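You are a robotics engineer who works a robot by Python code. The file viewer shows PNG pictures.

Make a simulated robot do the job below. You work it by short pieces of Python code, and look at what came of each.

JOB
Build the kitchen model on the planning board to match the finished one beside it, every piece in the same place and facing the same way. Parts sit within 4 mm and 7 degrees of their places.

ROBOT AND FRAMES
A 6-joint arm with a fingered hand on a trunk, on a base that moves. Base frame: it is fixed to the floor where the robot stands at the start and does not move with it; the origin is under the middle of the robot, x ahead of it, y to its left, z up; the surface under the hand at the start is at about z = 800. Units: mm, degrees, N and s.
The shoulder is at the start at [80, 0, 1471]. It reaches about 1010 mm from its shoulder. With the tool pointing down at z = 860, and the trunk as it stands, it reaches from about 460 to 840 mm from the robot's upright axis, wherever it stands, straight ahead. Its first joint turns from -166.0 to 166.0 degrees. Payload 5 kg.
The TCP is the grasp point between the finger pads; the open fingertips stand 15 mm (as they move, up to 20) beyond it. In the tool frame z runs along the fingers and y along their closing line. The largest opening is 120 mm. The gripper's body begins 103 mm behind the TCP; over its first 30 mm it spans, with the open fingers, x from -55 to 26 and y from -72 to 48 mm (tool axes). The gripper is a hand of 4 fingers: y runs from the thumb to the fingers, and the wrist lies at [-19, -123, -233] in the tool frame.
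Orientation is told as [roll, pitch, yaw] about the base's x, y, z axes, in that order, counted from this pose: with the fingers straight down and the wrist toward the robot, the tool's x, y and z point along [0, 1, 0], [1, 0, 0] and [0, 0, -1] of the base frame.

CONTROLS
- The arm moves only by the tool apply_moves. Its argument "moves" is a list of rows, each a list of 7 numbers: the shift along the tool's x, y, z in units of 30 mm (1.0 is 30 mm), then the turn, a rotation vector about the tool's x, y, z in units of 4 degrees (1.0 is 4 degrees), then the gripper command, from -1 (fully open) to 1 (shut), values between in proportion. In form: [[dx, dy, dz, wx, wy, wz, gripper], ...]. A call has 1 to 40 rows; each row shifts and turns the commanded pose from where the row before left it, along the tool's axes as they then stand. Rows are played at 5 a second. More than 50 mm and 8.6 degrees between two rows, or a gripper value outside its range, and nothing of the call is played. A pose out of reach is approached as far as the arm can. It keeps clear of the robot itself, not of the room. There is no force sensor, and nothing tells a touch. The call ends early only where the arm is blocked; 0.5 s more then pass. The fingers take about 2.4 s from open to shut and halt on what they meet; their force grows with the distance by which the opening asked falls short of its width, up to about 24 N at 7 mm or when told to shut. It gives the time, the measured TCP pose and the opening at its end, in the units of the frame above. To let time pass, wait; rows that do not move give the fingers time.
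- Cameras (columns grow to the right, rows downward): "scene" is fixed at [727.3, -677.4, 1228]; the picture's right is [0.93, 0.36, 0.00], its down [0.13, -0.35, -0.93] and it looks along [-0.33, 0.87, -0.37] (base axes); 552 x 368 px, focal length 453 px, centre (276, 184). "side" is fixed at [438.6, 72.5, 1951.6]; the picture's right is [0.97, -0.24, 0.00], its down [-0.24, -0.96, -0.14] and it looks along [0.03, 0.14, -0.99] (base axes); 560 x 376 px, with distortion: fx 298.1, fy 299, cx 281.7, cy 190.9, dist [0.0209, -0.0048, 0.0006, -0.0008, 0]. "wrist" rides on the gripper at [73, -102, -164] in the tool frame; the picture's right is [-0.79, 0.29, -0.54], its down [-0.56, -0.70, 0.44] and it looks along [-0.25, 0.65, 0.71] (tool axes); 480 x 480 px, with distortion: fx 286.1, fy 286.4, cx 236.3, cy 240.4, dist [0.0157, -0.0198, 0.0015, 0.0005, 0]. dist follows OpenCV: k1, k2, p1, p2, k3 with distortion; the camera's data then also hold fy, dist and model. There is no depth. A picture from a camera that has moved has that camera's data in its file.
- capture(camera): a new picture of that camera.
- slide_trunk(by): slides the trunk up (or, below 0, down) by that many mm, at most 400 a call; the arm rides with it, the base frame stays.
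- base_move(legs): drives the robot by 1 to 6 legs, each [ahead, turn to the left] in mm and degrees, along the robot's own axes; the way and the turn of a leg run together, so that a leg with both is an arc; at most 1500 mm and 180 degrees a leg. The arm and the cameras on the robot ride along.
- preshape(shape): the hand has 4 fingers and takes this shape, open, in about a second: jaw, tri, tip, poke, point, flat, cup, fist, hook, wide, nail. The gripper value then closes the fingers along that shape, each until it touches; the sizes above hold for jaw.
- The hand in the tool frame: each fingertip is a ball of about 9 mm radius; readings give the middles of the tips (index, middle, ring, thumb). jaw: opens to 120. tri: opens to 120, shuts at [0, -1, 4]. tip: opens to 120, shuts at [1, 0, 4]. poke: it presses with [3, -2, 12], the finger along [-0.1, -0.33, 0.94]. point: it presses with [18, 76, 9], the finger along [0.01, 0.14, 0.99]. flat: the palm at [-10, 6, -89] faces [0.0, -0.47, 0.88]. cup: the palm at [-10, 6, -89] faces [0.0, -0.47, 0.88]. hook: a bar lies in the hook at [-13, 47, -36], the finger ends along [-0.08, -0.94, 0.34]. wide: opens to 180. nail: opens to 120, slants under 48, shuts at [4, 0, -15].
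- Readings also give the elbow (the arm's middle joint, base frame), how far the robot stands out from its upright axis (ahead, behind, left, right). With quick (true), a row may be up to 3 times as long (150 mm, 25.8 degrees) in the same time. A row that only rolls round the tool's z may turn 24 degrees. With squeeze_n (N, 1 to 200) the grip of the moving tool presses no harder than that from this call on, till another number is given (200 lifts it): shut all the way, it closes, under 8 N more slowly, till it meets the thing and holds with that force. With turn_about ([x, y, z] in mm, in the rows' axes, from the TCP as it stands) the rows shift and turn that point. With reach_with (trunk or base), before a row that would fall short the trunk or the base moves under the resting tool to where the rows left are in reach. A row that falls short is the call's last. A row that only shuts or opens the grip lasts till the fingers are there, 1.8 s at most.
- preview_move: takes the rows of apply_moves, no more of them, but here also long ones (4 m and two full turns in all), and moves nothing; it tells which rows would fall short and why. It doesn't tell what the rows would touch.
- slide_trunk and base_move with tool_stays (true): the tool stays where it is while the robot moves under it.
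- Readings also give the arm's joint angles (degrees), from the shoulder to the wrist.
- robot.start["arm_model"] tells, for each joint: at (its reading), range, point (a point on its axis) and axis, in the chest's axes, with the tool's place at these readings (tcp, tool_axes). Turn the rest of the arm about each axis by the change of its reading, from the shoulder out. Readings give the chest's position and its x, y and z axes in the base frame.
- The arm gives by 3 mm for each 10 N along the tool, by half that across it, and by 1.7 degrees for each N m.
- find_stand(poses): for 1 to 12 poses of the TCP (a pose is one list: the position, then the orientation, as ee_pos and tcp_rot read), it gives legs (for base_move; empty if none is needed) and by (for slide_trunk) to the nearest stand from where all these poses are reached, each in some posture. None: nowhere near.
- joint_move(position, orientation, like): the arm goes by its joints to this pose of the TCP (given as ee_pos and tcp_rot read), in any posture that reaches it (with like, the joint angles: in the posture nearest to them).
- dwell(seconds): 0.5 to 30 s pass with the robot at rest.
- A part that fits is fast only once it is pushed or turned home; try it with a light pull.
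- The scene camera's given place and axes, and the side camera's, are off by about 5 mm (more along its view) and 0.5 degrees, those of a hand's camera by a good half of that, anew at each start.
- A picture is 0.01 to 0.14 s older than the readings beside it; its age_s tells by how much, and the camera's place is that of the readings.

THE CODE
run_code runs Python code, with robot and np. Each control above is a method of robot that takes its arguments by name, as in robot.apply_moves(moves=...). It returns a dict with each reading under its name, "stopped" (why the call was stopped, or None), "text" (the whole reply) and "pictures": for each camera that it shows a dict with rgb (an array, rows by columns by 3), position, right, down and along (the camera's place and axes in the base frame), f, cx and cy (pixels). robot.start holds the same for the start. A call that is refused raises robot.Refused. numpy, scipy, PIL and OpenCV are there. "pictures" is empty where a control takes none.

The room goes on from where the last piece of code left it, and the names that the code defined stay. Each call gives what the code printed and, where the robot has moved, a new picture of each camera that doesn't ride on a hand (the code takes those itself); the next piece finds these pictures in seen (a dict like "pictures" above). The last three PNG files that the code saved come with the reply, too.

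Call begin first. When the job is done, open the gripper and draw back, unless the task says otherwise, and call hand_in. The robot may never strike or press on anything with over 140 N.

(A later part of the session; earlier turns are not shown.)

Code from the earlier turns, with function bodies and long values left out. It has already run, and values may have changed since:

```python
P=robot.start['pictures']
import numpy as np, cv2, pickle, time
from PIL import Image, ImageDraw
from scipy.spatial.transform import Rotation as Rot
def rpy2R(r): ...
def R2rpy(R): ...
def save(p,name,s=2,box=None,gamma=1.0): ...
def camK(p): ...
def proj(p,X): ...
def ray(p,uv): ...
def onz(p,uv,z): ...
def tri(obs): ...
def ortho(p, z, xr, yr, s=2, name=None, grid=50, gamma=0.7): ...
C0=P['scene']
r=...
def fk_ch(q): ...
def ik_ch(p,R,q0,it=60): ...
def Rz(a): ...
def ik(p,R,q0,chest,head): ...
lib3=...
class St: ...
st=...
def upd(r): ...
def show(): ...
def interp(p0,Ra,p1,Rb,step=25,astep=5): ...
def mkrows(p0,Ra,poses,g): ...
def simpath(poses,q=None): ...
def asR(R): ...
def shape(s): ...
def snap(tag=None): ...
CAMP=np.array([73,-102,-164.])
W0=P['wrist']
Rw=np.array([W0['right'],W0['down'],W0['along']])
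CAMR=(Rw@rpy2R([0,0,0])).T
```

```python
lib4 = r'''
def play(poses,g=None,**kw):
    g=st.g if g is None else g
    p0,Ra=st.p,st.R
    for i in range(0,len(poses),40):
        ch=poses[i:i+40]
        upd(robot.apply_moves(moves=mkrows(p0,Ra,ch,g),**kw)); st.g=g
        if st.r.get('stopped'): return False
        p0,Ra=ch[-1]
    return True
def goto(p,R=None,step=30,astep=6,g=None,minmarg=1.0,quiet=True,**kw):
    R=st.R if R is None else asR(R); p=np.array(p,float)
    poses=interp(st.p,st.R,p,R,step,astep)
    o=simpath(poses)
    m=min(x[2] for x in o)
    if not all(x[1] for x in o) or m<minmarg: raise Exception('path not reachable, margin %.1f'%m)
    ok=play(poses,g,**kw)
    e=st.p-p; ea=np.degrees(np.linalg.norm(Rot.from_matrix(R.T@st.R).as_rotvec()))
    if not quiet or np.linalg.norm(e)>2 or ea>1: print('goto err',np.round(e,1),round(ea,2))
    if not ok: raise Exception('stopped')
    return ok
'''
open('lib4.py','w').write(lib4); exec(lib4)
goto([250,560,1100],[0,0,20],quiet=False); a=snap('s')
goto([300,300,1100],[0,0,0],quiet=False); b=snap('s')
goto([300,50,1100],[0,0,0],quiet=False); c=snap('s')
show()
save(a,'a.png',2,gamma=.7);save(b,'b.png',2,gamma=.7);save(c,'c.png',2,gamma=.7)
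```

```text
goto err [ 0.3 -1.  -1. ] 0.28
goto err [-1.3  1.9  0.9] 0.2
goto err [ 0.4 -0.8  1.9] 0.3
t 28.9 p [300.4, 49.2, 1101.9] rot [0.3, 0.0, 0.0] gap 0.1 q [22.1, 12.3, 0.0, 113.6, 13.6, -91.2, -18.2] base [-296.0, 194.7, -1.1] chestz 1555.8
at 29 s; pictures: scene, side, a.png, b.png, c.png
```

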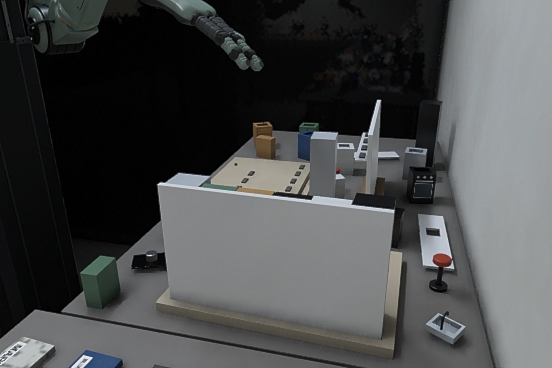

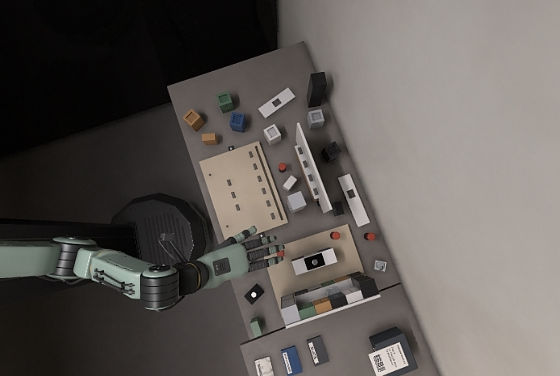

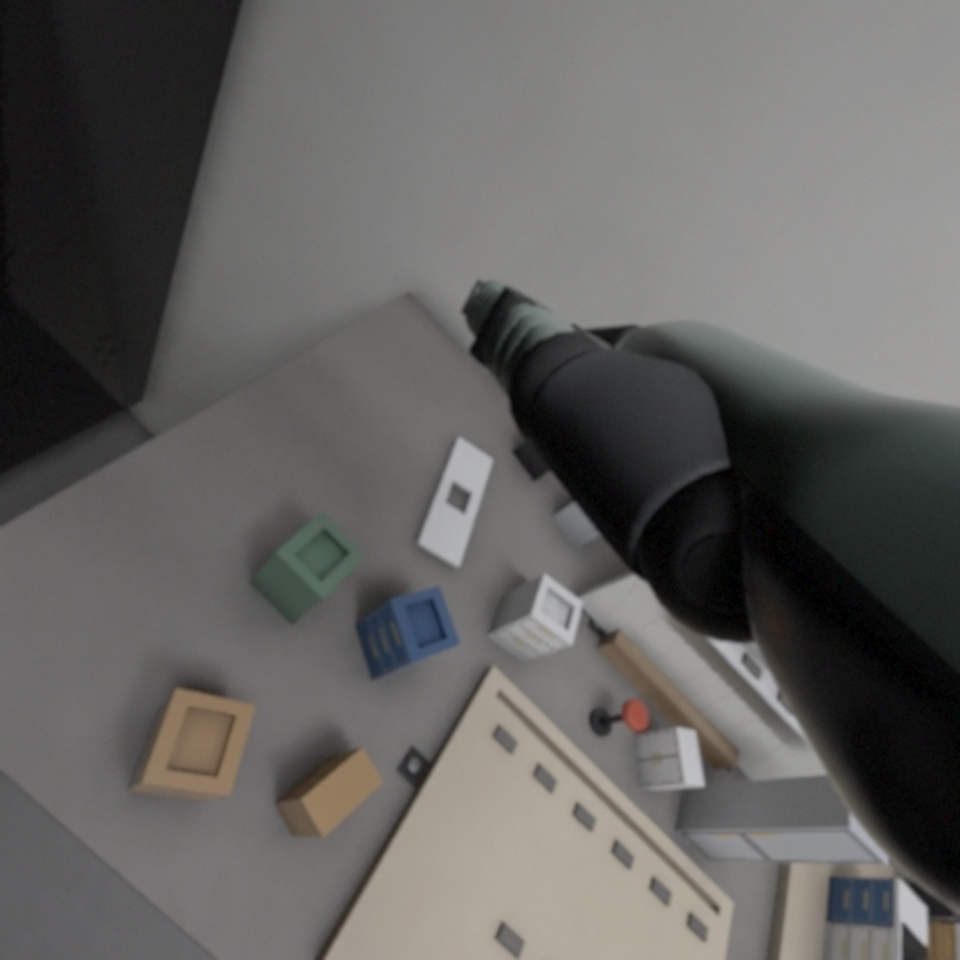

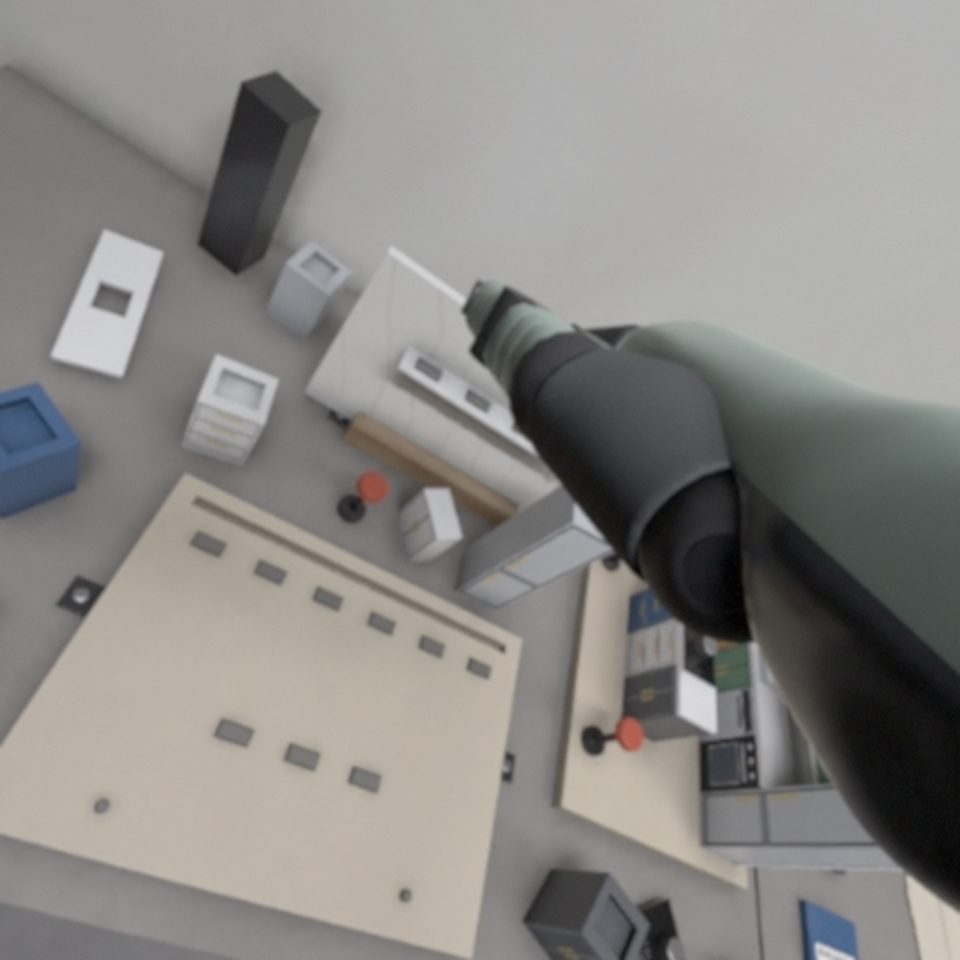

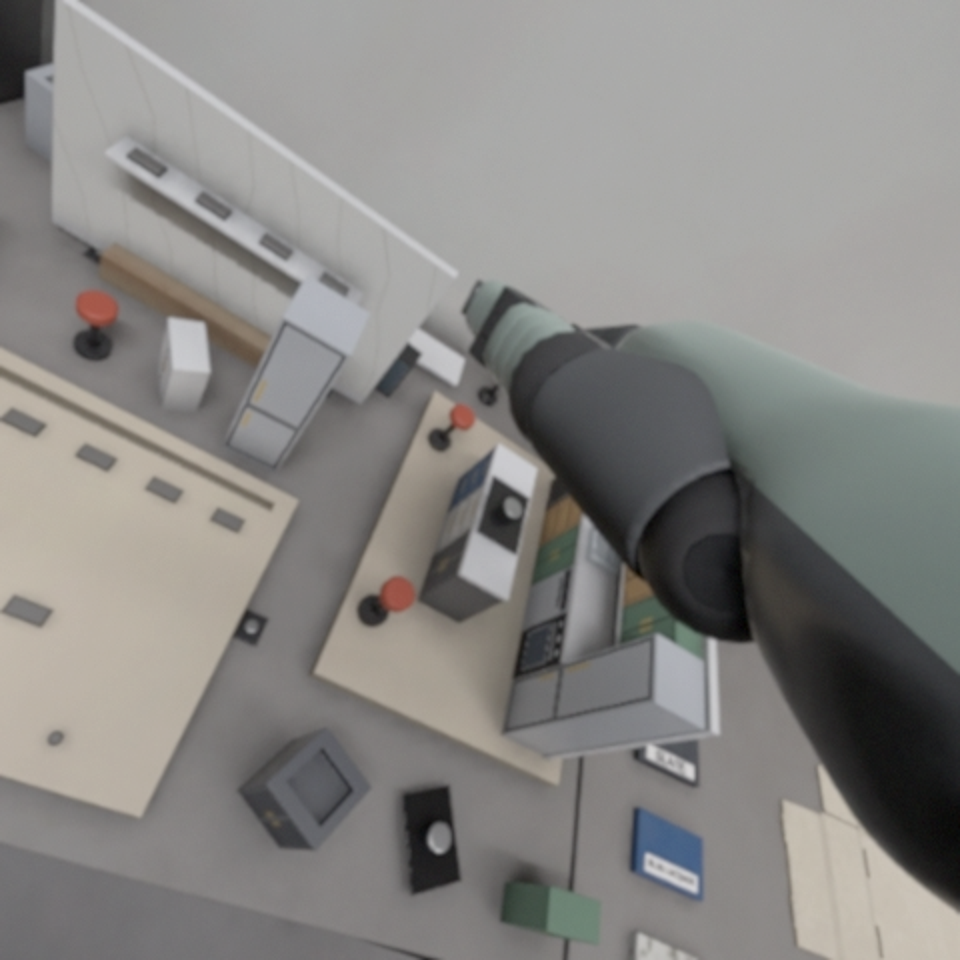

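```python
h=lambda u,v:(u/2-0.25,v/2-0.25)
print('wall top L',tri([(b,h(392,250)),(c,h(62,2)),(C0,(50+986/3,80+62/3))]))
print('wall top R',tri([(c,h(456,273)),(C0,(50+962/3,80+166/3))]))
print('board far-left',tri([(a,h(493,667)),(b,h(186,474))]))
print('board far-right',tri([(a,h(734,904)),(b,h(521,640)),(c,h(298,501))]))
print('board near-right',tri([(b,h(471,957)),(c,h(141,816))]))
print('stool top',tri([(a,h(636,715)),(b,h(372,486)),(c,h(96,306))]))
print('stool base',tri([(a,h(601,721)),(b,h(351,508)),(c,h(92,343))]))
print('white base top',tri([(a,h(558,606)),(b,h(241,386))]))
print('fridge top corner',tri([(b,h(573,521)),(c,h(284,320))]))
print('pin',tri([(b,h(405,895)),(c,h(55,738))]))
print('island top corner',tri([(b,h(676,707)),(c,h(457,574))]))
print('ref fridge top corner',tri([(c,h(652,709)),(C0,(50+388/3,80+281/3))]))
print('table corner',tri([(a,h(410,294)),(b,h(8,66))]))
print('black tall top',tri([(b,h(276,73)),(C0,(50+1160/3,80+61/3))]))
```

```text
wall top L (array([ 569.43304677,  409.75096943, 1008.09148159]), [array([0.5, 0.5]), array([-0.4, -4.3]), array([-0.7,  1.6])])
wall top R (array([ 604.43989209,  110.83845812, 1008.13152534]), [array([ 0.2, -0.6]), array([-0.3,  0.4])])
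board far-left (array([434.25401321, 444.60456441, 813.31236879]), [array([-0.1,  0.1]), array([ 0.1, -0.2])])
board far-right (array([469.724816  , 107.51789151, 815.43673947]), [array([-0.3,  0.5]), array([ 0.1, -0.2]), array([ 0.2, -0.4])])
board near-right (array([225.22081663,  80.07557589, 814.33628192]), [array([-0.2,  0.6]), array([ 0.3, -0.6])])
stool top (array([496.79526708, 316.24810054, 853.2563245 ]), [array([-0.2,  0.4]), array([-0.1, -0.1]), array([ 0.3, -0.4])])
stool base (array([497.56366376, 316.71392811, 805.38396661]), [array([-0.2,  0.5]), array([-0.1, -0.4]), array([ 0.3, -0.2])])
white base top (array([494.53414804, 448.79887498, 870.72522341]), [array([-0.1,  0.1]), array([ 0.1, -0.1])])
fridge top corner (array([484.94735742, 185.08695887, 974.39619494]), [array([-0.5,  0.7]), array([ 0.6, -0.9])])
pin (array([242.02801477, 147.76606536, 818.20020718]), [array([-0.2,  0.5]), array([ 0.3, -0.5])])
island top corner (array([452.31789561, -30.01210335, 885.60512627]), [array([-0.7,  1.5]), array([ 0.9, -1.6])])
ref fridge top corner (array([ 371.59062167, -146.95637031,  994.98328151]), [array([-0.1, -0.2]), array([-0.2,  0. ])])
table corner (array([711.78078407, 824.24030631, 802.02406805]), [array([-0.,  0.]), array([ 0., -0.])])
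black tall top (array([695.32036191, 573.89547549, 989.07554396]), [array([ 0.4, -1.4]), array([-0.4,  0.7])])
at 29 s; pictures: none, as the robot has not moved
```

```python
lib5 = r'''
def capsule(a,b,ra,rb=None,n=None):
    a=np.array(a,float);b=np.array(b,float);rb=ra if rb is None else rb
    n=n or max(2,int(np.linalg.norm(b-a)/(0.6*min(ra,rb)))+1)
    return [list(a+(b-a)*t)+[ra+(rb-ra)*t] for t in np.linspace(0,1,n)]
BODY=capsule([-19,-123,-233],[-19,-75,-170],62,45)+capsule([-19,-75,-170],[-15,10,-115],45,45)+[[73,-102,-164,32]]+capsule([73,-102,-164],[0,-85,-180],22)
def hand_spheres(sh='flat'):
    s=list(BODY)
    if sh=='flat':
        for x,tp in ((10,[14,112,-24]),(-14,[-14,127,-23]),(-38,[-42,116,-27])): s+=capsule([x,30,-100],tp,16,11)
        s+=capsule([15,-35,-115],[52,66,-55],22,11)
    return np.array(s)
def box_sd(P,b):
    c,hs,yaw=b
    L=(P-np.array(c))@Rz(yaw); d=np.abs(L)-np.array(hs)
    return np.linalg.norm(np.maximum(d,0),axis=1)+np.minimum(d.max(1),0)
def mkbox(x,y,hx,hy,yaw,z0,z1): return ((x,y,(z0+z1)/2),(hx,hy,(z1-z0)/2),yaw)
def clear(p,R,HS,pts=None,obs=None,skip=()):
    obs=OBS if obs is None else obs
    P=HS[:,:3]@R.T+p; r=HS[:,3]
    if pts is not None:
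        A=np.array(capsule(pts[3],pts[5],66,55)+capsule(pts[1],pts[3],70,66))
        P=np.vstack([P,A[:,:3]]); r=np.r_[r,A[:,3]]
    best=(1e9,None)
    for k,b in obs.items():
        if k in skip: continue
        d=(box_sd(P,b)-r).min()
        if d<best[0]: best=(d,k)
    return best
def campose(p,R): return p+R@CAMP,(R@CAMR).T
def look_pose(cpos,target,pix=(150,300),HS=None,minclear=25,verbose=True,rolls=range(0,360,5)):
    HS=hand_spheres() if HS is None else HS
    cpos=np.array(cpos,float); d=np.array(target,float)-cpos; d/=np.linalg.norm(d)
    v=CAMR@np.array([(pix[0]-236.3)/286,(pix[1]-240.4)/286,1]); v/=np.linalg.norm(v)
    Rb=Rot.align_vectors([d],[v])[0].as_matrix(); res=[]
    for a in rolls:
        R=Rot.from_rotvec(d*np.radians(a)).as_matrix()@Rb
        if R[2,2]>-0.3: continue
        p=cpos-R@CAMP
        if clear(p,R,HS)[0]<minclear: continue
        o=simpath(interp(st.p,st.R,p,R,120,30))[-1]
        if not o[1] or o[2]<3: continue
        cl=clear(p,R,HS,o[3])
        if cl[0]<minclear: continue
        res.append((min(o[2],20)+min(cl[0],60)/3-0.02*np.abs(o[0]-st.q).max(),p,R,o[2],cl))
    if not res: return None
    res.sort(key=lambda x:-x[0]); b=res[0]
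    if verbose: print('look',np.round(b[1]),np.round(R2rpy(b[2])),'marg',round(b[3]),'clear',round(b[4][0]),b[4][1])
    return b[1],b[2]
def path_ok(way,HS,minclear=15,skip=(),minmarg=1.5,start=None):
    p,R,q=(st.p,st.R,st.q) if start is None else start
    worst=(1e9,None);mm=1e9
    for p1,R1 in way:
        poses=interp(p,R,np.array(p1,float),R1,20,5); o=simpath(poses,q)
        for (pp,RR),x in zip(poses,o):
            if not x[1]: return False,'ik',-99
            mm=min(mm,x[2]); c=clear(pp,RR,HS,x[3],skip=skip)
            if c[0]<worst[0]: worst=c
        p,R=poses[-1]; q=o[-1][0]
    return (worst[0]>=minclear and mm>=minmarg),worst,mm
def travel(p,R,HS=None,minclear=18,skip=(),**kw):
    HS=hand_spheres() if HS is None else HS
    p=np.array(p,float);R=asR(R); cands=[[(p,R)]]
    for z in (980,1020,1060,1100,1140):
        if z>min(p[2],st.p[2]):
            cands.append([(np.r_[st.p[:2],max(z,st.p[2])],st.R),(np.r_[p[:2],max(z,p[2])],R),(p,R)])
    for z in (1060,1100):
      for mid in ([380,250],[330,400],[330,100],[430,250]):
        Rm=st.R@Rot.from_rotvec(Rot.from_matrix(st.R.T@R).as_rotvec()/2).as_matrix()
        for Rm_ in (Rm,rpy2R([0,0,0])):
            cands.append([(np.r_[st.p[:2],max(z-40,st.p[2])],st.R),(np.r_[mid,z],Rm_),(np.r_[p[:2],max(z-40,p[2])],R),(p,R)])
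    log=[]
    c0=min(clear(st.p,st.R,HS,skip=skip)[0],clear(p,R,HS,skip=skip)[0])
    for w in cands:
        ok,c,m=path_ok(w,HS,min(minclear,c0-1),skip); log.append((c,round(m)))
        if ok:
            poses=[];pp,RR=st.p,st.R
            for p1,R1 in w:
                if np.linalg.norm(p1-pp)>0.5 or np.linalg.norm(R1-RR)>0.005: poses+=interp(pp,RR,p1,R1,kw.get('step',30),kw.get('astep',6))
                pp,RR=p1,R1
            if not play(poses): raise Exception('stopped')
            e=st.p-p
            if np.linalg.norm(e)>3: print('travel err',np.round(e,1))
            return
    raise Exception('no path '+str(log[:6]))
def look(cpos,target,pix=(150,300),tag=None,**kw):
    lp=look_pose(cpos,target,pix,**kw)
    if lp is None: print('no look pose',cpos,target); return None
    travel(*lp); upd(robot.dwell(seconds=0.5)); return snap(tag)
def vcam(p,target,width,px=600,up=(0,0,1),asp=1.0):
    c=np.array(p['position'],float); a=np.array(target,float)-c; dist=np.linalg.norm(a); a/=dist
    r=np.cross(a,up); r/=np.linalg.norm(r); d=np.cross(a,r)
    f=px*dist/width; H=int(px*asp)
    u,v=np.meshgrid(np.arange(px),np.arange(H))
    X=c+100*(a+((u-px/2)/f)[...,None]*r+((v-H/2)/f)[...,None]*d)
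    uv=proj(p,X).astype(np.float32)
    img=cv2.remap(p['rgb'],uv[...,0],uv[...,1],cv2.INTER_CUBIC)
    return dict(rgb=img,position=c,right=r,down=d,along=a,f=f,cx=px/2,cy=H/2)
def enh(a,gamma=0.7,sharp=0.0,sig=3):
    a=a.astype(np.float32)
    if sharp: a=a+sharp*(a-cv2.GaussianBlur(a,(0,0),sig))
    return (255*(np.clip(a,0,255)/255.)**gamma).astype(np.uint8)
def tile(ims,name,n=3):
    H=max(i.shape[0] for i in ims);W=max(i.shape[1] for i in ims); rows=(len(ims)+n-1)//n
    o=np.zeros((rows*H,min(n,len(ims))*W,3),np.uint8)
    for k,i in enumerate(ims): o[(k//n)*H:(k//n)*H+i.shape[0],(k%n)*W:(k%n)*W+i.shape[1]]=i
    Image.fromarray(o).save(name)
'''
open('lib5.py','w').write(lib5); exec(lib5)
OBS={'table':mkbox(480,100,320,730,6,700,876),
 'panel':mkbox(585,260,28,155,6.5,800,1010),'fridge':mkbox(512,165,36,36,0,800,977),'tallK':mkbox(680,560,42,42,0,800,992),
 'refback':mkbox(535,-180,170,52,3,800,998),'refisl':mkbox(532,-55,85,35,3,800,912),
 'room':mkbox(795+200,0,200,2000,6,0,2500)}
ps=[]
for cp,tg in (([430,130,1110],[470,-150,900]),([520,40,1160],[560,-130,890]),([400,20,1080],[500,-160,910])):
    p=look(cp,tg,(140,230),'refm')
    if p is not None: ps.append(enh(vcam(p,tg,420,900)['rgb'],0.75,0.8,4))
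for i,im in enumerate(ps): save(im,'v%d.png'%i,1)
```

```text
look [ 389.  -56. 1030.] [-30. -13. -53.] marg 35 clear 60 refback
no look pose [520, 40, 1160] [560, -130, 890]
no look pose [400, 20, 1080] [500, -160, 910]
at 32 s; pictures: scene, side, v0.png
```

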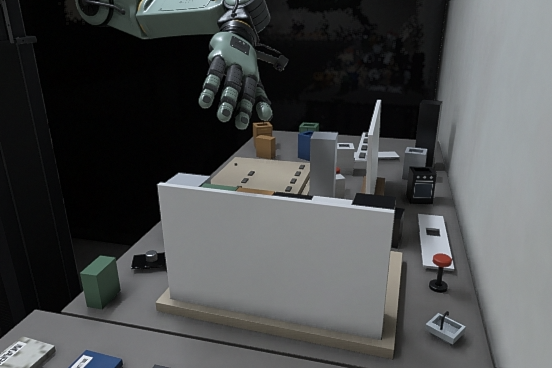

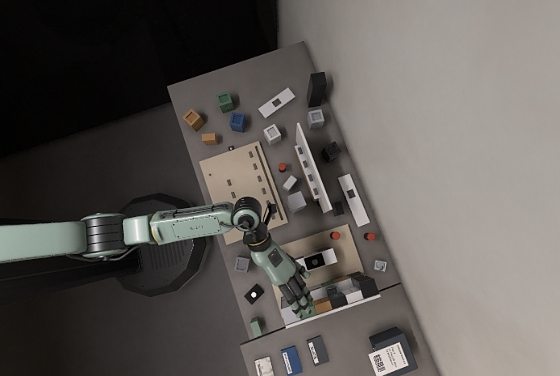

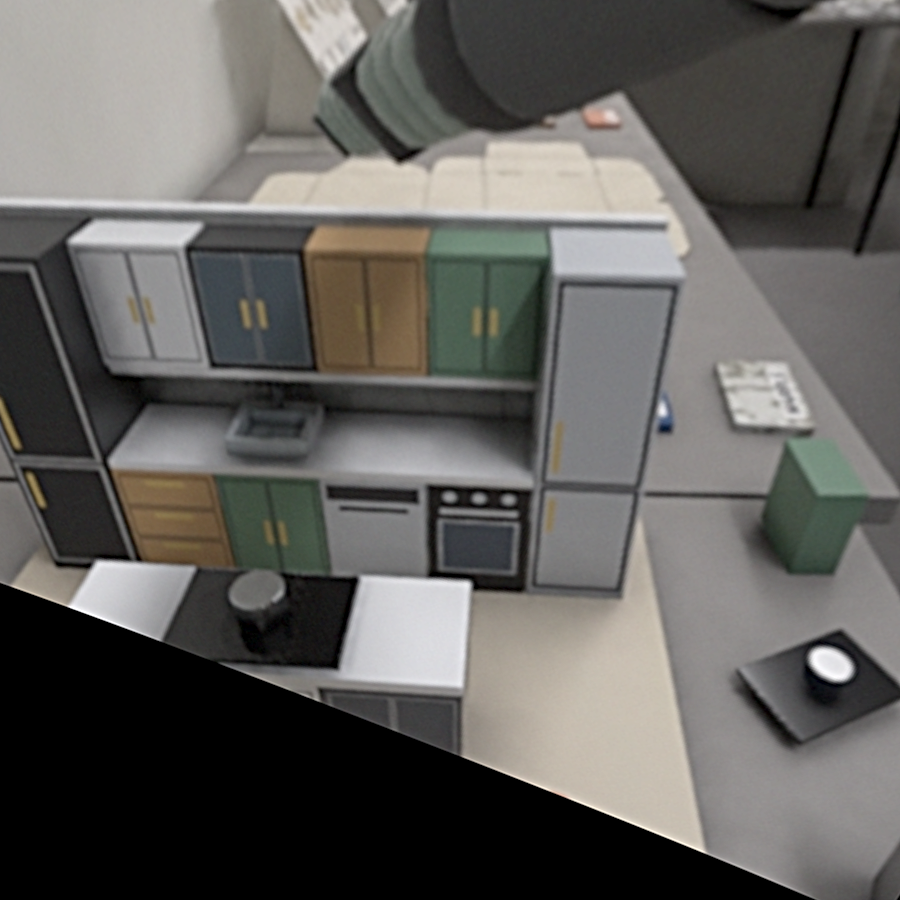

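```python
lib6 = r'''
def look2(cpos,target,tag=None,pixs=((150,310),(130,240),(200,350),(130,170),(240,390)),**kw):
    for pix in pixs:
        lp=look_pose(cpos,target,pix,**kw)
        if lp is not None:
            try: travel(*lp)
            except Exception as e:
                if 'no path' in str(e): print(e); continue
                raise
            upd(robot.dwell(seconds=0.5)); p=snap(tag); p['target']=np.array(target,float); print(' pic',len(st.pics)-1); return p
    print('no look pose',cpos,target)
def at(p,R,tag=None):
    travel(p,R); upd(robot.dwell(seconds=0.5)); x=snap(tag); print(' pic',len(st.pics)-1); return x
def dump(): pickle.dump(st.pics,open('pics.pkl','wb'))
'''
open('lib6.py','w').write(lib6); exec(lib6)
n0=len(st.pics)
B=[340,270,815]
for cp in ([200,270,1070],[260,480,1080],[250,60,1080],[330,270,1130],[400,440,1130],[380,100,1130],[150,400,1030],[150,150,1030]):
    look2(cp,B,'board')
tile([enh(p['rgb']) for p in st.pics[n0:]],'a.png',4)
```

```text
look [341. 248. 921.] [-7. -3. 32.] marg 56 clear 61 table
travel err [-1.5  1.2 -3.6]
 pic 7
look [343. 332. 962.] [-32.  12.   1.] marg 33 clear 64 table
travel err [ 0.9 -3.2  2.2]
 pic 8
look [353. 185. 952.] [  6. -19.  71.] marg 26 clear 70 fridge
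 pic 9
no look pose [330, 270, 1130] [340, 270, 815]
look [345. 303. 986.] [-14.   2. -63.] marg 12 clear 58 fridge
 pic 10
look [320. 183. 951.] [  -9.   26. -159.] marg 3 clear 31 table
no path [((np.float64(31.13601149687085), 'table'), 1), ((np.float64(31.13601149687085), 'table'), -2), ((np.float64(31.13601149687085), 'table'), -8), ((np.float64(31.13601149687085), 'table'), -14), ((np.float64(31.13601149687085), 'table'), -20), ((np.float64(31.13601149687085), 'table'), -25)]
look [467. 202. 973.] [-15.  12. 108.] marg 27 clear 70 fridge
travel err [ 3.6 -0.4 -0.1]
 pic 11
look [306. 303. 935.] [-33.  -2.  23.] marg 54 clear 65 table
 pic 12
look [315. 220. 928.] [-11. -21.  58.] marg 47 clear 100 table
 pic 13
at 63 s; pictures: scene, side, a.png
```

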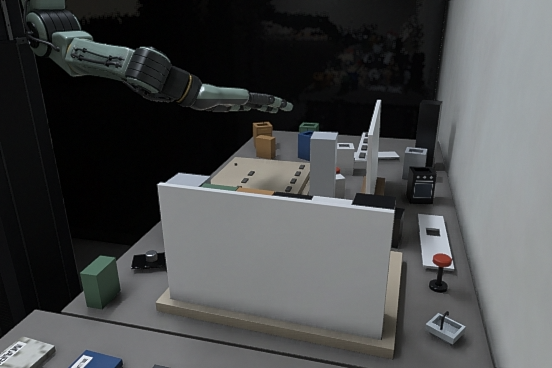

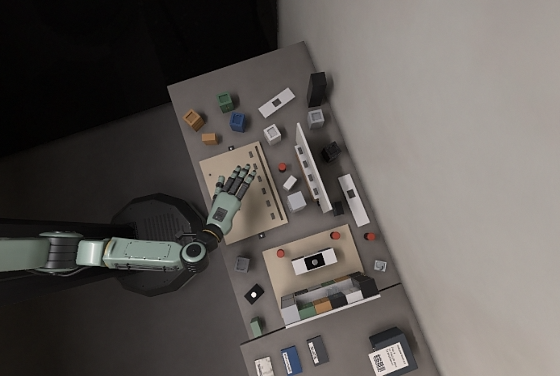

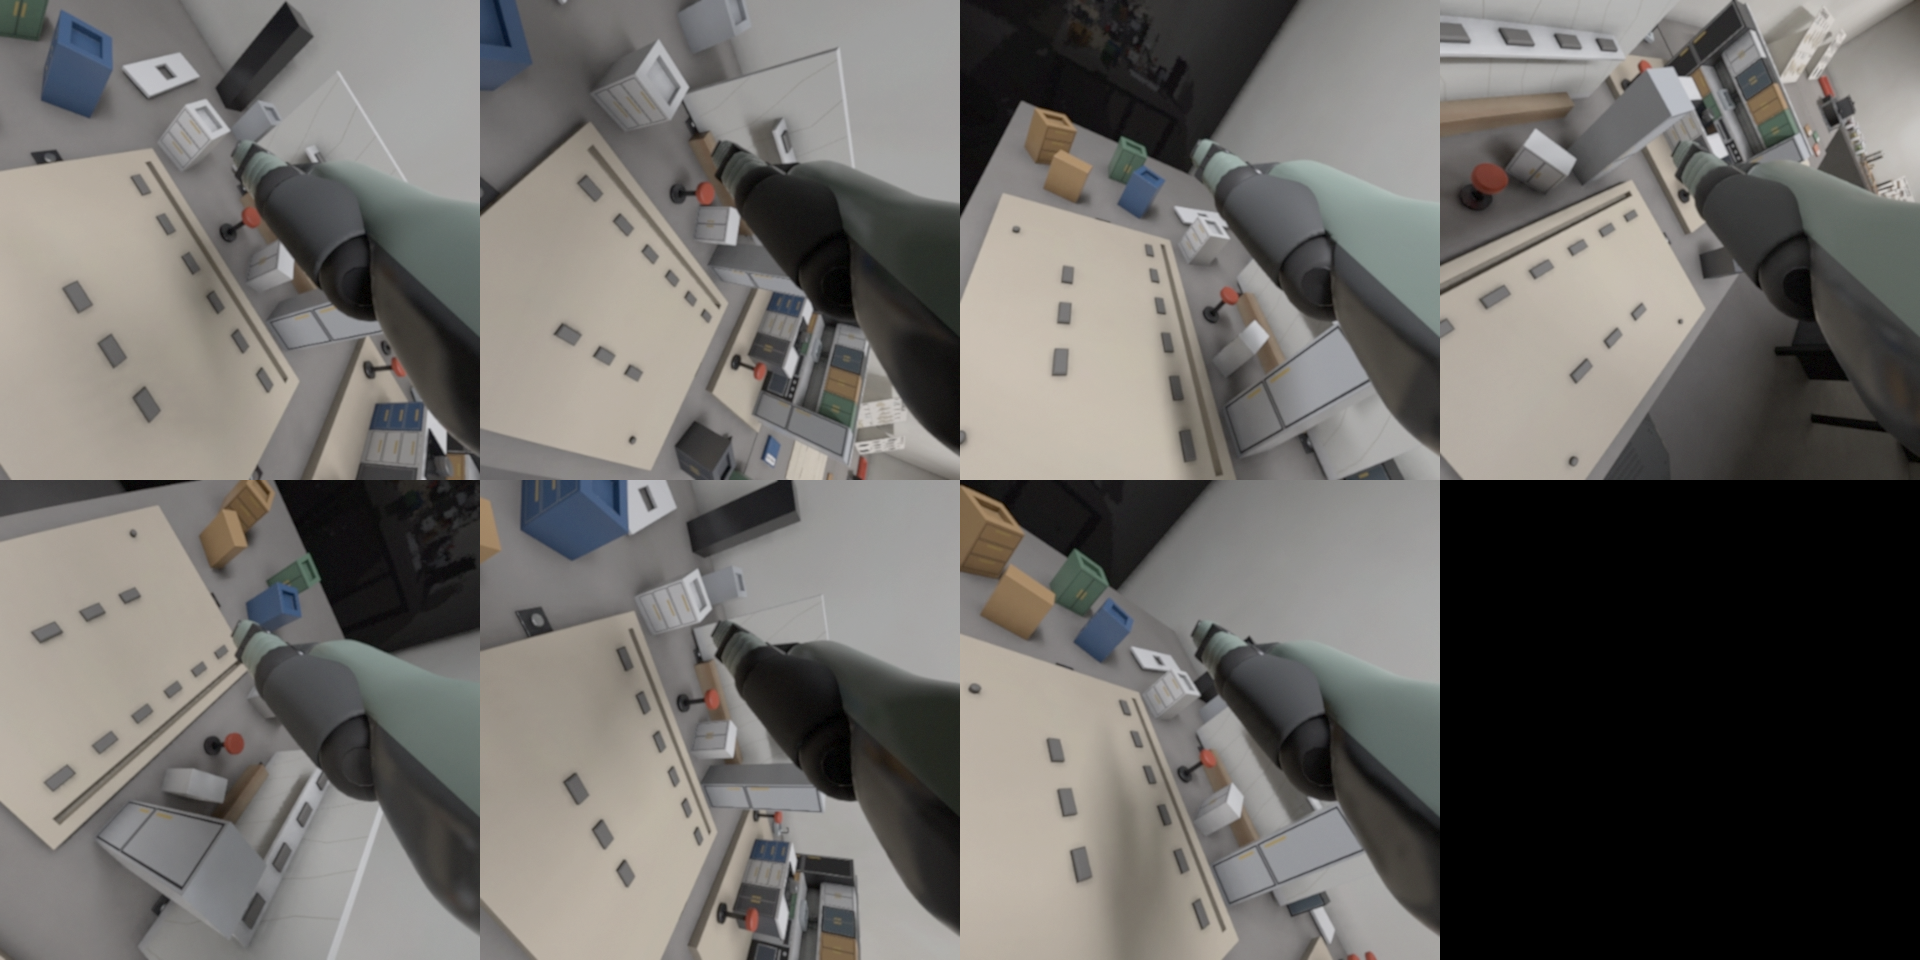

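```python
dump()
pb=st.pics[4]
g=[(207,544),(270,572),(327,598),(381,623),(431,646),(478,668),(234,732),(302,756),(365,779),(101,805),(405,895)]
ST=np.array([onz(pb,h(*u),817) for u in g]); print(np.round(ST,1))
def stud_obs(p,X,rad=19):
    s=2; n=rad*s
    yy,xx=np.meshgrid(np.arange(-n,n+1)/s,np.arange(-n,n+1)/s)
    A=Rz(6.3)
    G=np.stack([xx*0.8,yy*1.15,0*xx],-1)@A.T+X
    uv=proj(p,G).astype(np.float32)
    if uv.min()<1 or uv[...,0].max()>p['rgb'].shape[1]-2 or uv[...,1].max()>p['rgb'].shape[0]-2: return None
    a=cv2.remap(p['rgb'],uv[...,0],uv[...,1],cv2.INTER_CUBIC).astype(float)
    gr=a.mean(2); border=np.r_[gr[0],gr[-1],gr[:,0],gr[:,-1]]
    bg=np.median(border)
    if bg<110: return None
    m=(gr<bg*0.76).astype(np.uint8)
    nl,lab,stats,cen=cv2.connectedComponentsWithStats(m)
    l=lab[n,n]
    if l==0: return None
    x,y,w,hh,ar=stats[l]
    if x==0 or y==0 or x+w>=2*n+1 or y+hh>=2*n+1: return None
    mm=lab==l
    c=G[mm].mean(0)
    return proj(p,c),ar/4*0.92
OB=[]
for i,p in enumerate(st.pics):
    s=''
    for j,X in enumerate(ST):
        o=stud_obs(p,X,19 if j<9 else 12)
        if o is not None: OB.append((i,j,o[0])); s+=' %d:%s/%d'%(j,np.round(o[0]-proj(p,X),1),o[1])
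    print(i,p['tag'],s)
```

```text
[[391.  398.8 817. ]
 [397.3 347.5 817. ]
 [402.9 297.2 817. ]
 [408.4 246.1 817. ]
 [414.1 195.5 817. ]
 [419.4 144.7 817. ]
 [285.6 309.4 817. ]
 [291.4 258.6 817. ]
 [296.7 207.4 817. ]
 [220.  356.9 817. ]
 [242.8 147.1 817. ]]
0 ref0  1:[ 0.6 -0.2]/353 2:[ 0.8 -0.2]/348 3:[ 0.8 -0.4]/357 4:[ 0.7 -0.5]/367 5:[ 0.5 -0.8]/363
1 ref1 
2 ref2  0:[ 0.2 -2.5]/353 1:[-0.1 -2.4]/349 2:[-0.  -2.2]/343 3:[-0.2 -2.3]/349 4:[-0.3 -2.2]/353 5:[-0.4 -2.4]/366 6:[-0.1 -2.8]/335 7:[-0.3 -2.8]/341 8:[-0.5 -3. ]/337
3 s  0:[ 0.3 -1. ]/360 1:[-0. -1.]/363 2:[ 0.1 -0.5]/367 3:[-0.1 -0.8]/372 4:[-0.1 -0.8]/373
4 s  0:[ 0.4 -0.1]/342 1:[-0.2  0. ]/346 2:[0.1 0.3]/347 3:[-0.1 -0. ]/350 4:[-0. -0.]/353 5:[-0.  -0.1]/347 6:[-0.3  0.1]/330 7:[-0.2  0.3]/332 8:[-0.3 -0.1]/334 9:[0.2 0.1]/56 10:[-0.2 -0.1]/72
5 s  3:[-0.7  0.3]/355 4:[-0.4  0.6]/345 5:[-0.3  0.5]/337 10:[-1.1  0.7]/62
6 refm 
7 board  0:[0.4 3. ]/382 1:[0.1 3.1]/381 4:[-0.4  3.4]/386 5:[-0.1  3.6]/395 6:[-0.8  4.6]/347 7:[-1.   5.1]/343 8:[-0.9  4.5]/352
8 board  0:[-0.6  0.3]/361 1:[-1.3  0.3]/360 2:[-1.   0.7]/368 3:[-1.1  0.4]/369 4:[-1.   0.4]/384 5:[-0.9  0.3]/387 6:[-1.3  0.4]/344 7:[-1.3  0.5]/349 8:[-1.2  0. ]/358 10:[-0.9  0.6]/101
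9 board  0:[-0.5  1.9]/392 1:[-0.8  2. ]/379 2:[-0.6  3. ]/402 6:[-1.7  2.8]/351 7:[-2.   3.6]/351 8:[-2.   4.3]/344 9:[-2.2  2. ]/90
10 board  1:[-4.3 -2.2]/339 2:[-3.2 -2.1]/342 3:[-3.  -1.9]/339 4:[-2.4 -1.9]/347 5:[-2.3 -1.8]/344 6:[-3.5 -1.3]/349 7:[-3.2 -1.2]/354 8:[-3.  -1.2]/365 10:[-2.2 -1.2]/82
11 board  0:[-2.5  1.9]/350 1:[-2.9  1.6]/343 2:[-3.6  2.1]/350 3:[-4.   2.6]/352 4:[-5.1  3.3]/344 5:[-6.   4.4]/337 6:[-3.7  0.9]/375 7:[-4.6  1.1]/367 8:[-5.1  1.6]/366 9:[-3.6 -0.6]/90
12 board  2:[-0.8  1. ]/414 3:[-0.6  0.8]/418 4:[-0.6  0.9]/435 5:[-0.4  0.7]/441 6:[-1.   1.6]/369 7:[-0.8  1.6]/382 8:[-0.6  1. ]/390
13 board  0:[0.1 2.8]/441 1:[-0.3  2.6]/428 2:[0.  3.9]/435 4:[-0.4  4.1]/421 5:[0.  4.7]/425 6:[-1.2  4.1]/385 7:[-1.4  4.7]/373 8:[-0.8  5.4]/370 9:[-1.5  4. ]/92
at 63 s; pictures: none, as the robot has not moved
```

```python
from scipy.optimize import least_squares
def corr(p,hx,e=None):
    q=dict(p); Rc=np.array([p['right'],p['down'],p['along']]); 
    U,_,Vt=np.linalg.svd(Rc); Rc=U@Vt
    c=np.array(p['position'],float)+hx[:3]@Rc
    Rc=Rot.from_rotvec(np.radians(hx[3:6])).as_matrix().T@Rc
    if e is not None:
        c=c+e[:3]; Rc=Rc@Rot.from_rotvec(np.radians(e[3:6])).as_matrix().T
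    q['position']=c;q['right'],q['down'],q['along']=Rc
    return q
use=[3,4,5,7,8,9,10,11,12,13]
def res(x,pp=False):
    hx=x[:6];X=x[6:39].reshape(-1,3);E=x[39:].reshape(-1,6); o=[]
    for k,i in enumerate(use):
        q=corr(st.pics[i],hx,E[k])
        ob=[(j,uv) for (ii,j,uv) in OB if ii==i]
        o.append((proj(q,X[[j for j,_ in ob]])-np.array([u for _,u in ob])).ravel()/0.25)
    return np.r_[np.concatenate(o),(E[:,:3]/0.3).ravel(),(E[:,3:]/0.05).ravel(),hx[:3]/3,hx[3:]/0.4]
s=least_squares(res,np.r_[np.zeros(6),ST.ravel(),np.zeros(6*len(use))],loss='soft_l1')
np.set_printoptions(precision=2,suppress=True,linewidth=160)
HX=s.x[:6]; cov=np.linalg.inv(s.jac.T@s.jac)
print(HX,np.sqrt(np.diag(cov))[:6]); X=s.x[6:39].reshape(-1,3);print(X); print(s.x[39:].reshape(-1,6)); print(np.sqrt(np.mean(s.fun**2)))
print(np.linalg.norm(np.diff(X,axis=0),axis=1))
for i in (0,2):
    q=corr(st.pics[i],HX); print(i,[ (j,np.round(onz(q,uv,X[j,2])-X[j],1)[:2]) for ii,j,uv in OB if ii==i])
```

```text
[ 0.9  -2.64  3.18 -0.42  0.17  0.09] [0.66 0.55 0.69 0.09 0.07 0.07]
[[394.63 396.29 815.42]
 [399.99 345.26 815.57]
 [405.32 294.4  815.48]
 [410.49 243.65 815.66]
 [415.76 192.85 815.71]
 [421.01 141.97 815.83]
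 [287.99 307.93 815.58]
 [293.24 257.05 815.7 ]
 [298.55 206.12 815.82]
 [222.57 355.32 816.4 ]
 [244.15 146.07 816.7 ]]
[[-0.05 -0.06 -0.06  0.    0.02 -0.01]
 [ 0.1   0.12  0.01  0.03 -0.03  0.01]
 [-0.04  0.06  0.05  0.01  0.    0.  ]
 [ 0.22  0.85  0.22  0.01 -0.04  0.04]
 [ 0.13 -0.04  0.08  0.   -0.02  0.02]
 [ 0.16 -0.1  -0.02 -0.01 -0.01 -0.05]
 [-0.24 -0.2   0.1  -0.07  0.07  0.01]
 [ 0.18 -0.08 -0.04 -0.01 -0.05 -0.02]
 [-0.23 -0.12 -0.42  0.02  0.06 -0.04]
 [-0.35  0.11 -0.05 -0.    0.03  0.03]]
0.5219935632017055
[ 51.3   51.15  51.01  51.07  51.16 212.69  51.15  51.21 167.44 210.36]
0 [(1, array([-1.2, -2.2])), (2, array([-1. , -2.5])), (3, array([-0.7, -3.1])), (4, array([-0.4, -3.3])), (5, array([-0.3, -3.1]))]
2 [(0, array([ 2.5, -0.2])), (1, array([2.5, 0. ])), (2, array([ 2.5, -0.2])), (3, array([ 2.7, -0.2])), (4, array([ 2.6, -0.2])), (5, array([ 2.7, -0.1])), (6, array([ 2.4, -0.5])), (7, array([ 2.6, -0.4])), (8, array([ 2.5, -0.3]))]
at 63 s; pictures: none, as the robot has not moved
```

```python
lib7 = r'''
def corr(p,hx,e=None):
    q=dict(p); Rc=np.array([p['right'],p['down'],p['along']]); 
    U,_,Vt=np.linalg.svd(Rc); Rc=U@Vt
    c=np.array(p['position'],float)+hx[:3]@Rc
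    Rc=Rot.from_rotvec(np.radians(hx[3:6])).as_matrix().T@Rc
    if e is not None:
        c=c+e[:3]; Rc=Rc@Rot.from_rotvec(np.radians(e[3:6])).as_matrix().T
    q['position']=c;q['right'],q['down'],q['along']=Rc
    return q
def PC(i): return corr(st.pics[i],HX)
def views(ids,target,width,name,px=500,n=3,gamma=0.7,sharp=0.7):
    ims=[]
    for i in ids:
        v=vcam(PC(i),target,width,px); a=enh(v['rgb'],gamma,sharp,px/width*1.5)
        a=np.ascontiguousarray(a); cv2.putText(a,str(i),(5,20),0,0.7,(255,255,0),2); ims.append(a)
    tile(ims,name,n)
'''
open('lib7.py','w').write(lib7); exec(lib7)
STUD=X.copy()
n0=len(st.pics)
for cp,tg in (([230,400,1040],[280,560,840]),([130,520,1080],[280,560,840]),([200,700,1080],[290,560,840]),([380,420,1070],[290,560,840]),([350,560,1110],[480,520,830])):
    look2(cp,tg,'left')
tile([enh(p['rgb']) for p in st.pics[n0:]],'a.png',3)
```

```text
look [313. 542. 916.] [ -2. -17.  89.] marg 45 clear 83 table
travel err [-2.9 -2.3  2.7]
 pic 14
look [278. 568. 944.] [-21.   6.  73.] marg 55 clear 63 table
travel err [-0.1  1.2 -2.9]
 pic 15
look [297. 574. 948.] [-24.   8.   5.] marg 38 clear 62 table
 pic 16
look [271. 559. 962.] [ -44.   29. -161.] marg 12 clear 28 table
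no path [('ik', -99), ('ik', -99), ('ik', -99), ((np.float64(27.596882587021568), 'table'), -3), ((np.float64(27.596882587021568), 'table'), -9), ((np.float64(27.596882587021568), 'table'), -14)]
look [273. 578. 991.] [ -60.   38. -167.] marg 19 clear 35 table
 pic 17
look [410. 483. 928.] [ 25.   1. -54.] marg 51 clear 45 table
 pic 18
at 84 s; pictures: scene, side, a.png
```

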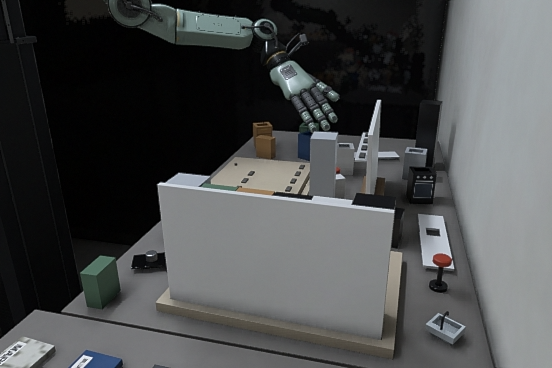

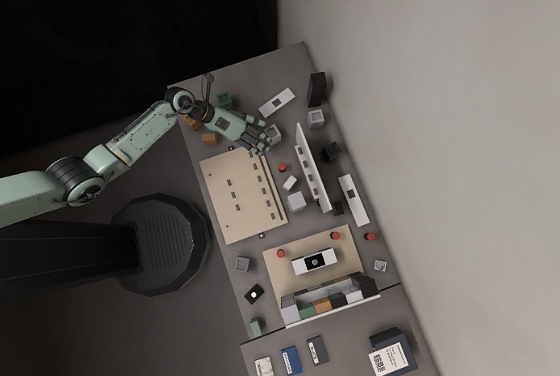

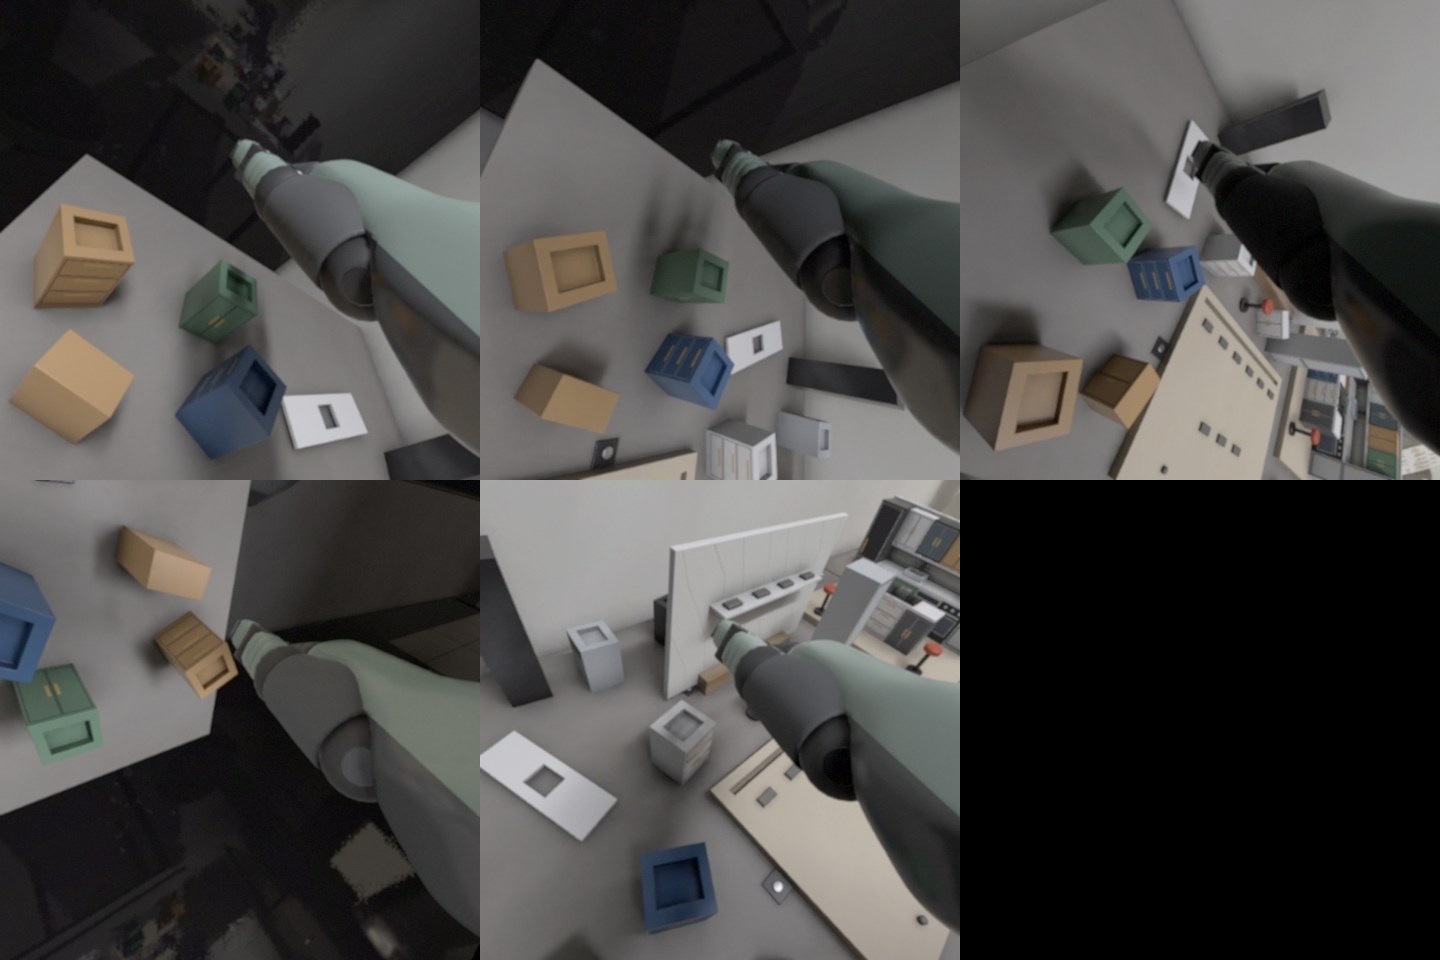

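```python
n0=len(st.pics)
for cp,tg in (([260,120,1040],[275,-60,830]),([130,30,1030],[275,-70,830]),([120,-130,1040],[275,-100,830]),([200,-200,1090],[275,-90,830]),([340,0,1070],[275,-130,830]),([150,-60,1000],[275,-160,820])):
    look2(cp,tg,'right')
tile([enh(p['rgb']) for p in st.pics[n0:]],'b.png',3); dump()
```

```text
look [215. -20. 895.] [  25.  -16. -109.] marg 35 clear 61 table
 pic 19
look [219. -96. 893.] [ 19. -19. -49.] marg 59 clear 55 table
 pic 20
look [ 283. -110.  915.] [-17.  -5.  53.] marg 36 clear 55 refback
travel err [-2.8  0.1 -2.3]
 pic 21
look [290. -93. 938.] [-9.  1. 95.] marg 21 clear 66 refback
 pic 22
look [ 255. -123.  927.] [ -9.  -4. -84.] marg 35 clear 32 refback
 pic 23
look [ 239. -194.  871.] [ 10. -20. -41.] marg 68 clear 40 refback
 pic 24
at 112 s; pictures: scene, side, b.png
```

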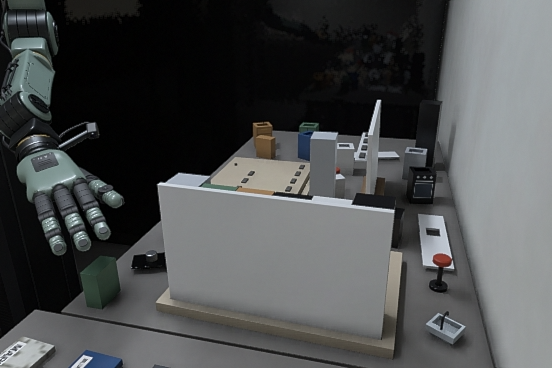

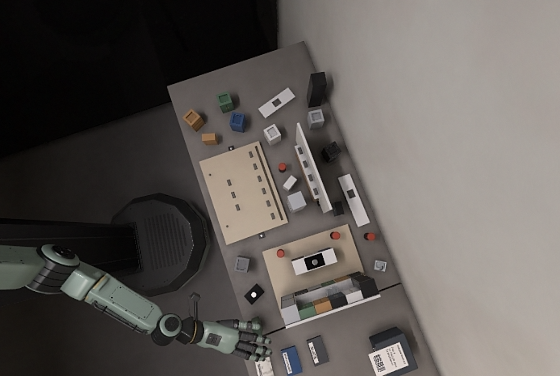

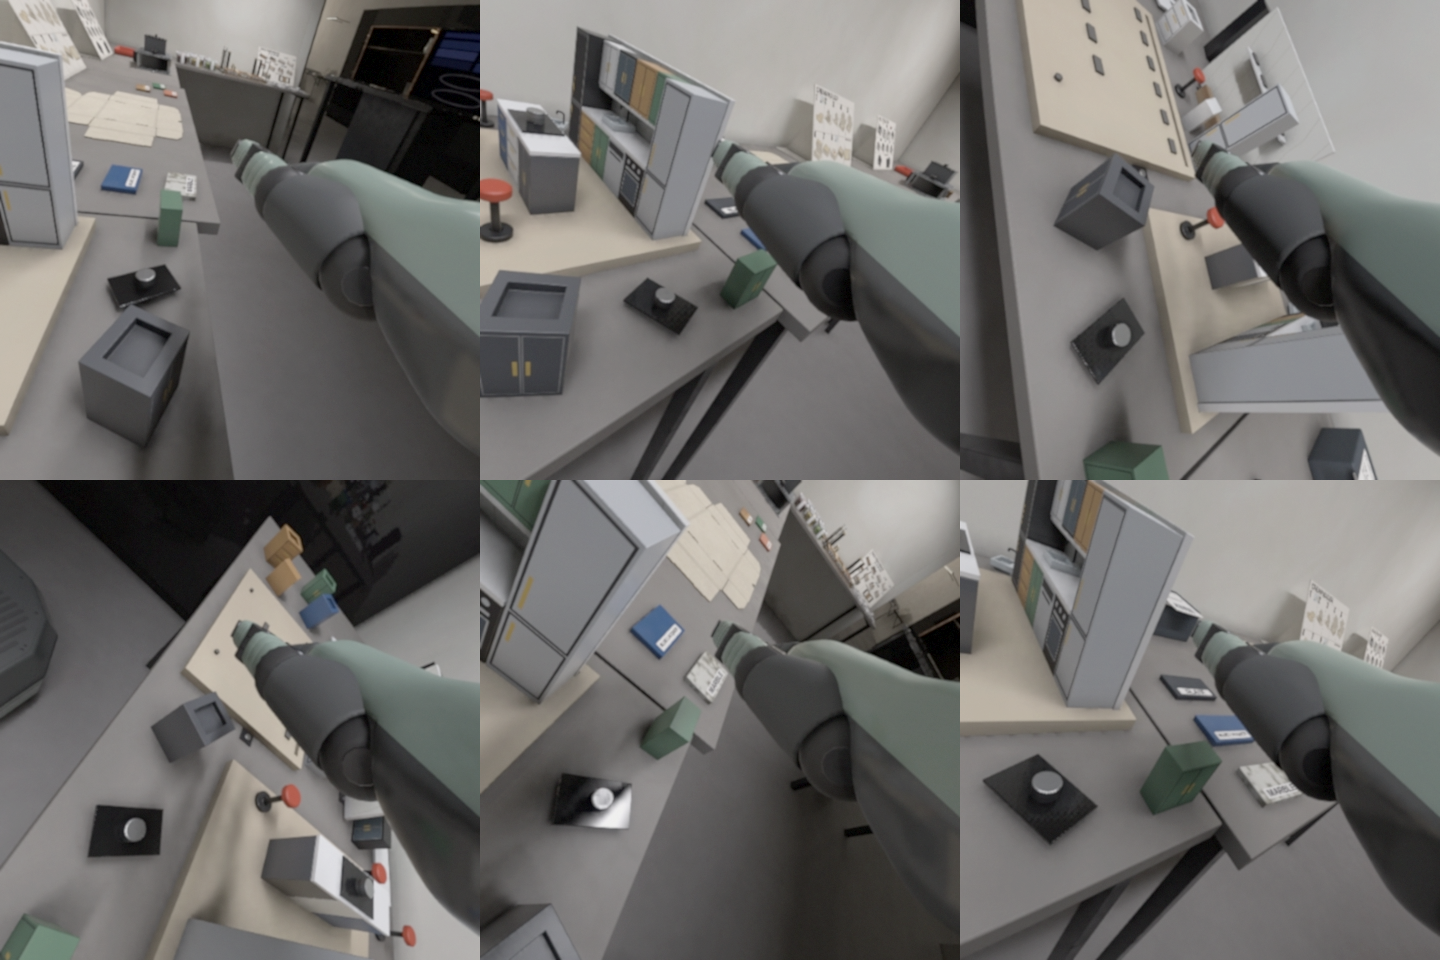

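```python
views([19,20,21,22,23,24],[280,-112,808],110,'a.png',gamma=0.5)
n0=len(st.pics)
for cp,tg in (([400,40,1060],[530,-55,890]),([400,-40,1110],[530,-55,890]),([450,110,1040],[530,-55,880])):
    look2(cp,tg,'refhob')
views(range(n0,len(st.pics)),[532,-55,890],200,'b.png',px=600,gamma=0.5)
```

```text
look [544. -64. 955.] [-27.  -4.  16.] marg 21 clear 55 refback
 pic 25
look [ 582.  -63. 1014.] [-53.  38.  66.] marg 24 clear 48 refisl
 pic 26
no look pose [450, 110, 1040] [530, -55, 880]
at 120 s; pictures: scene, side, a.png, b.png
```

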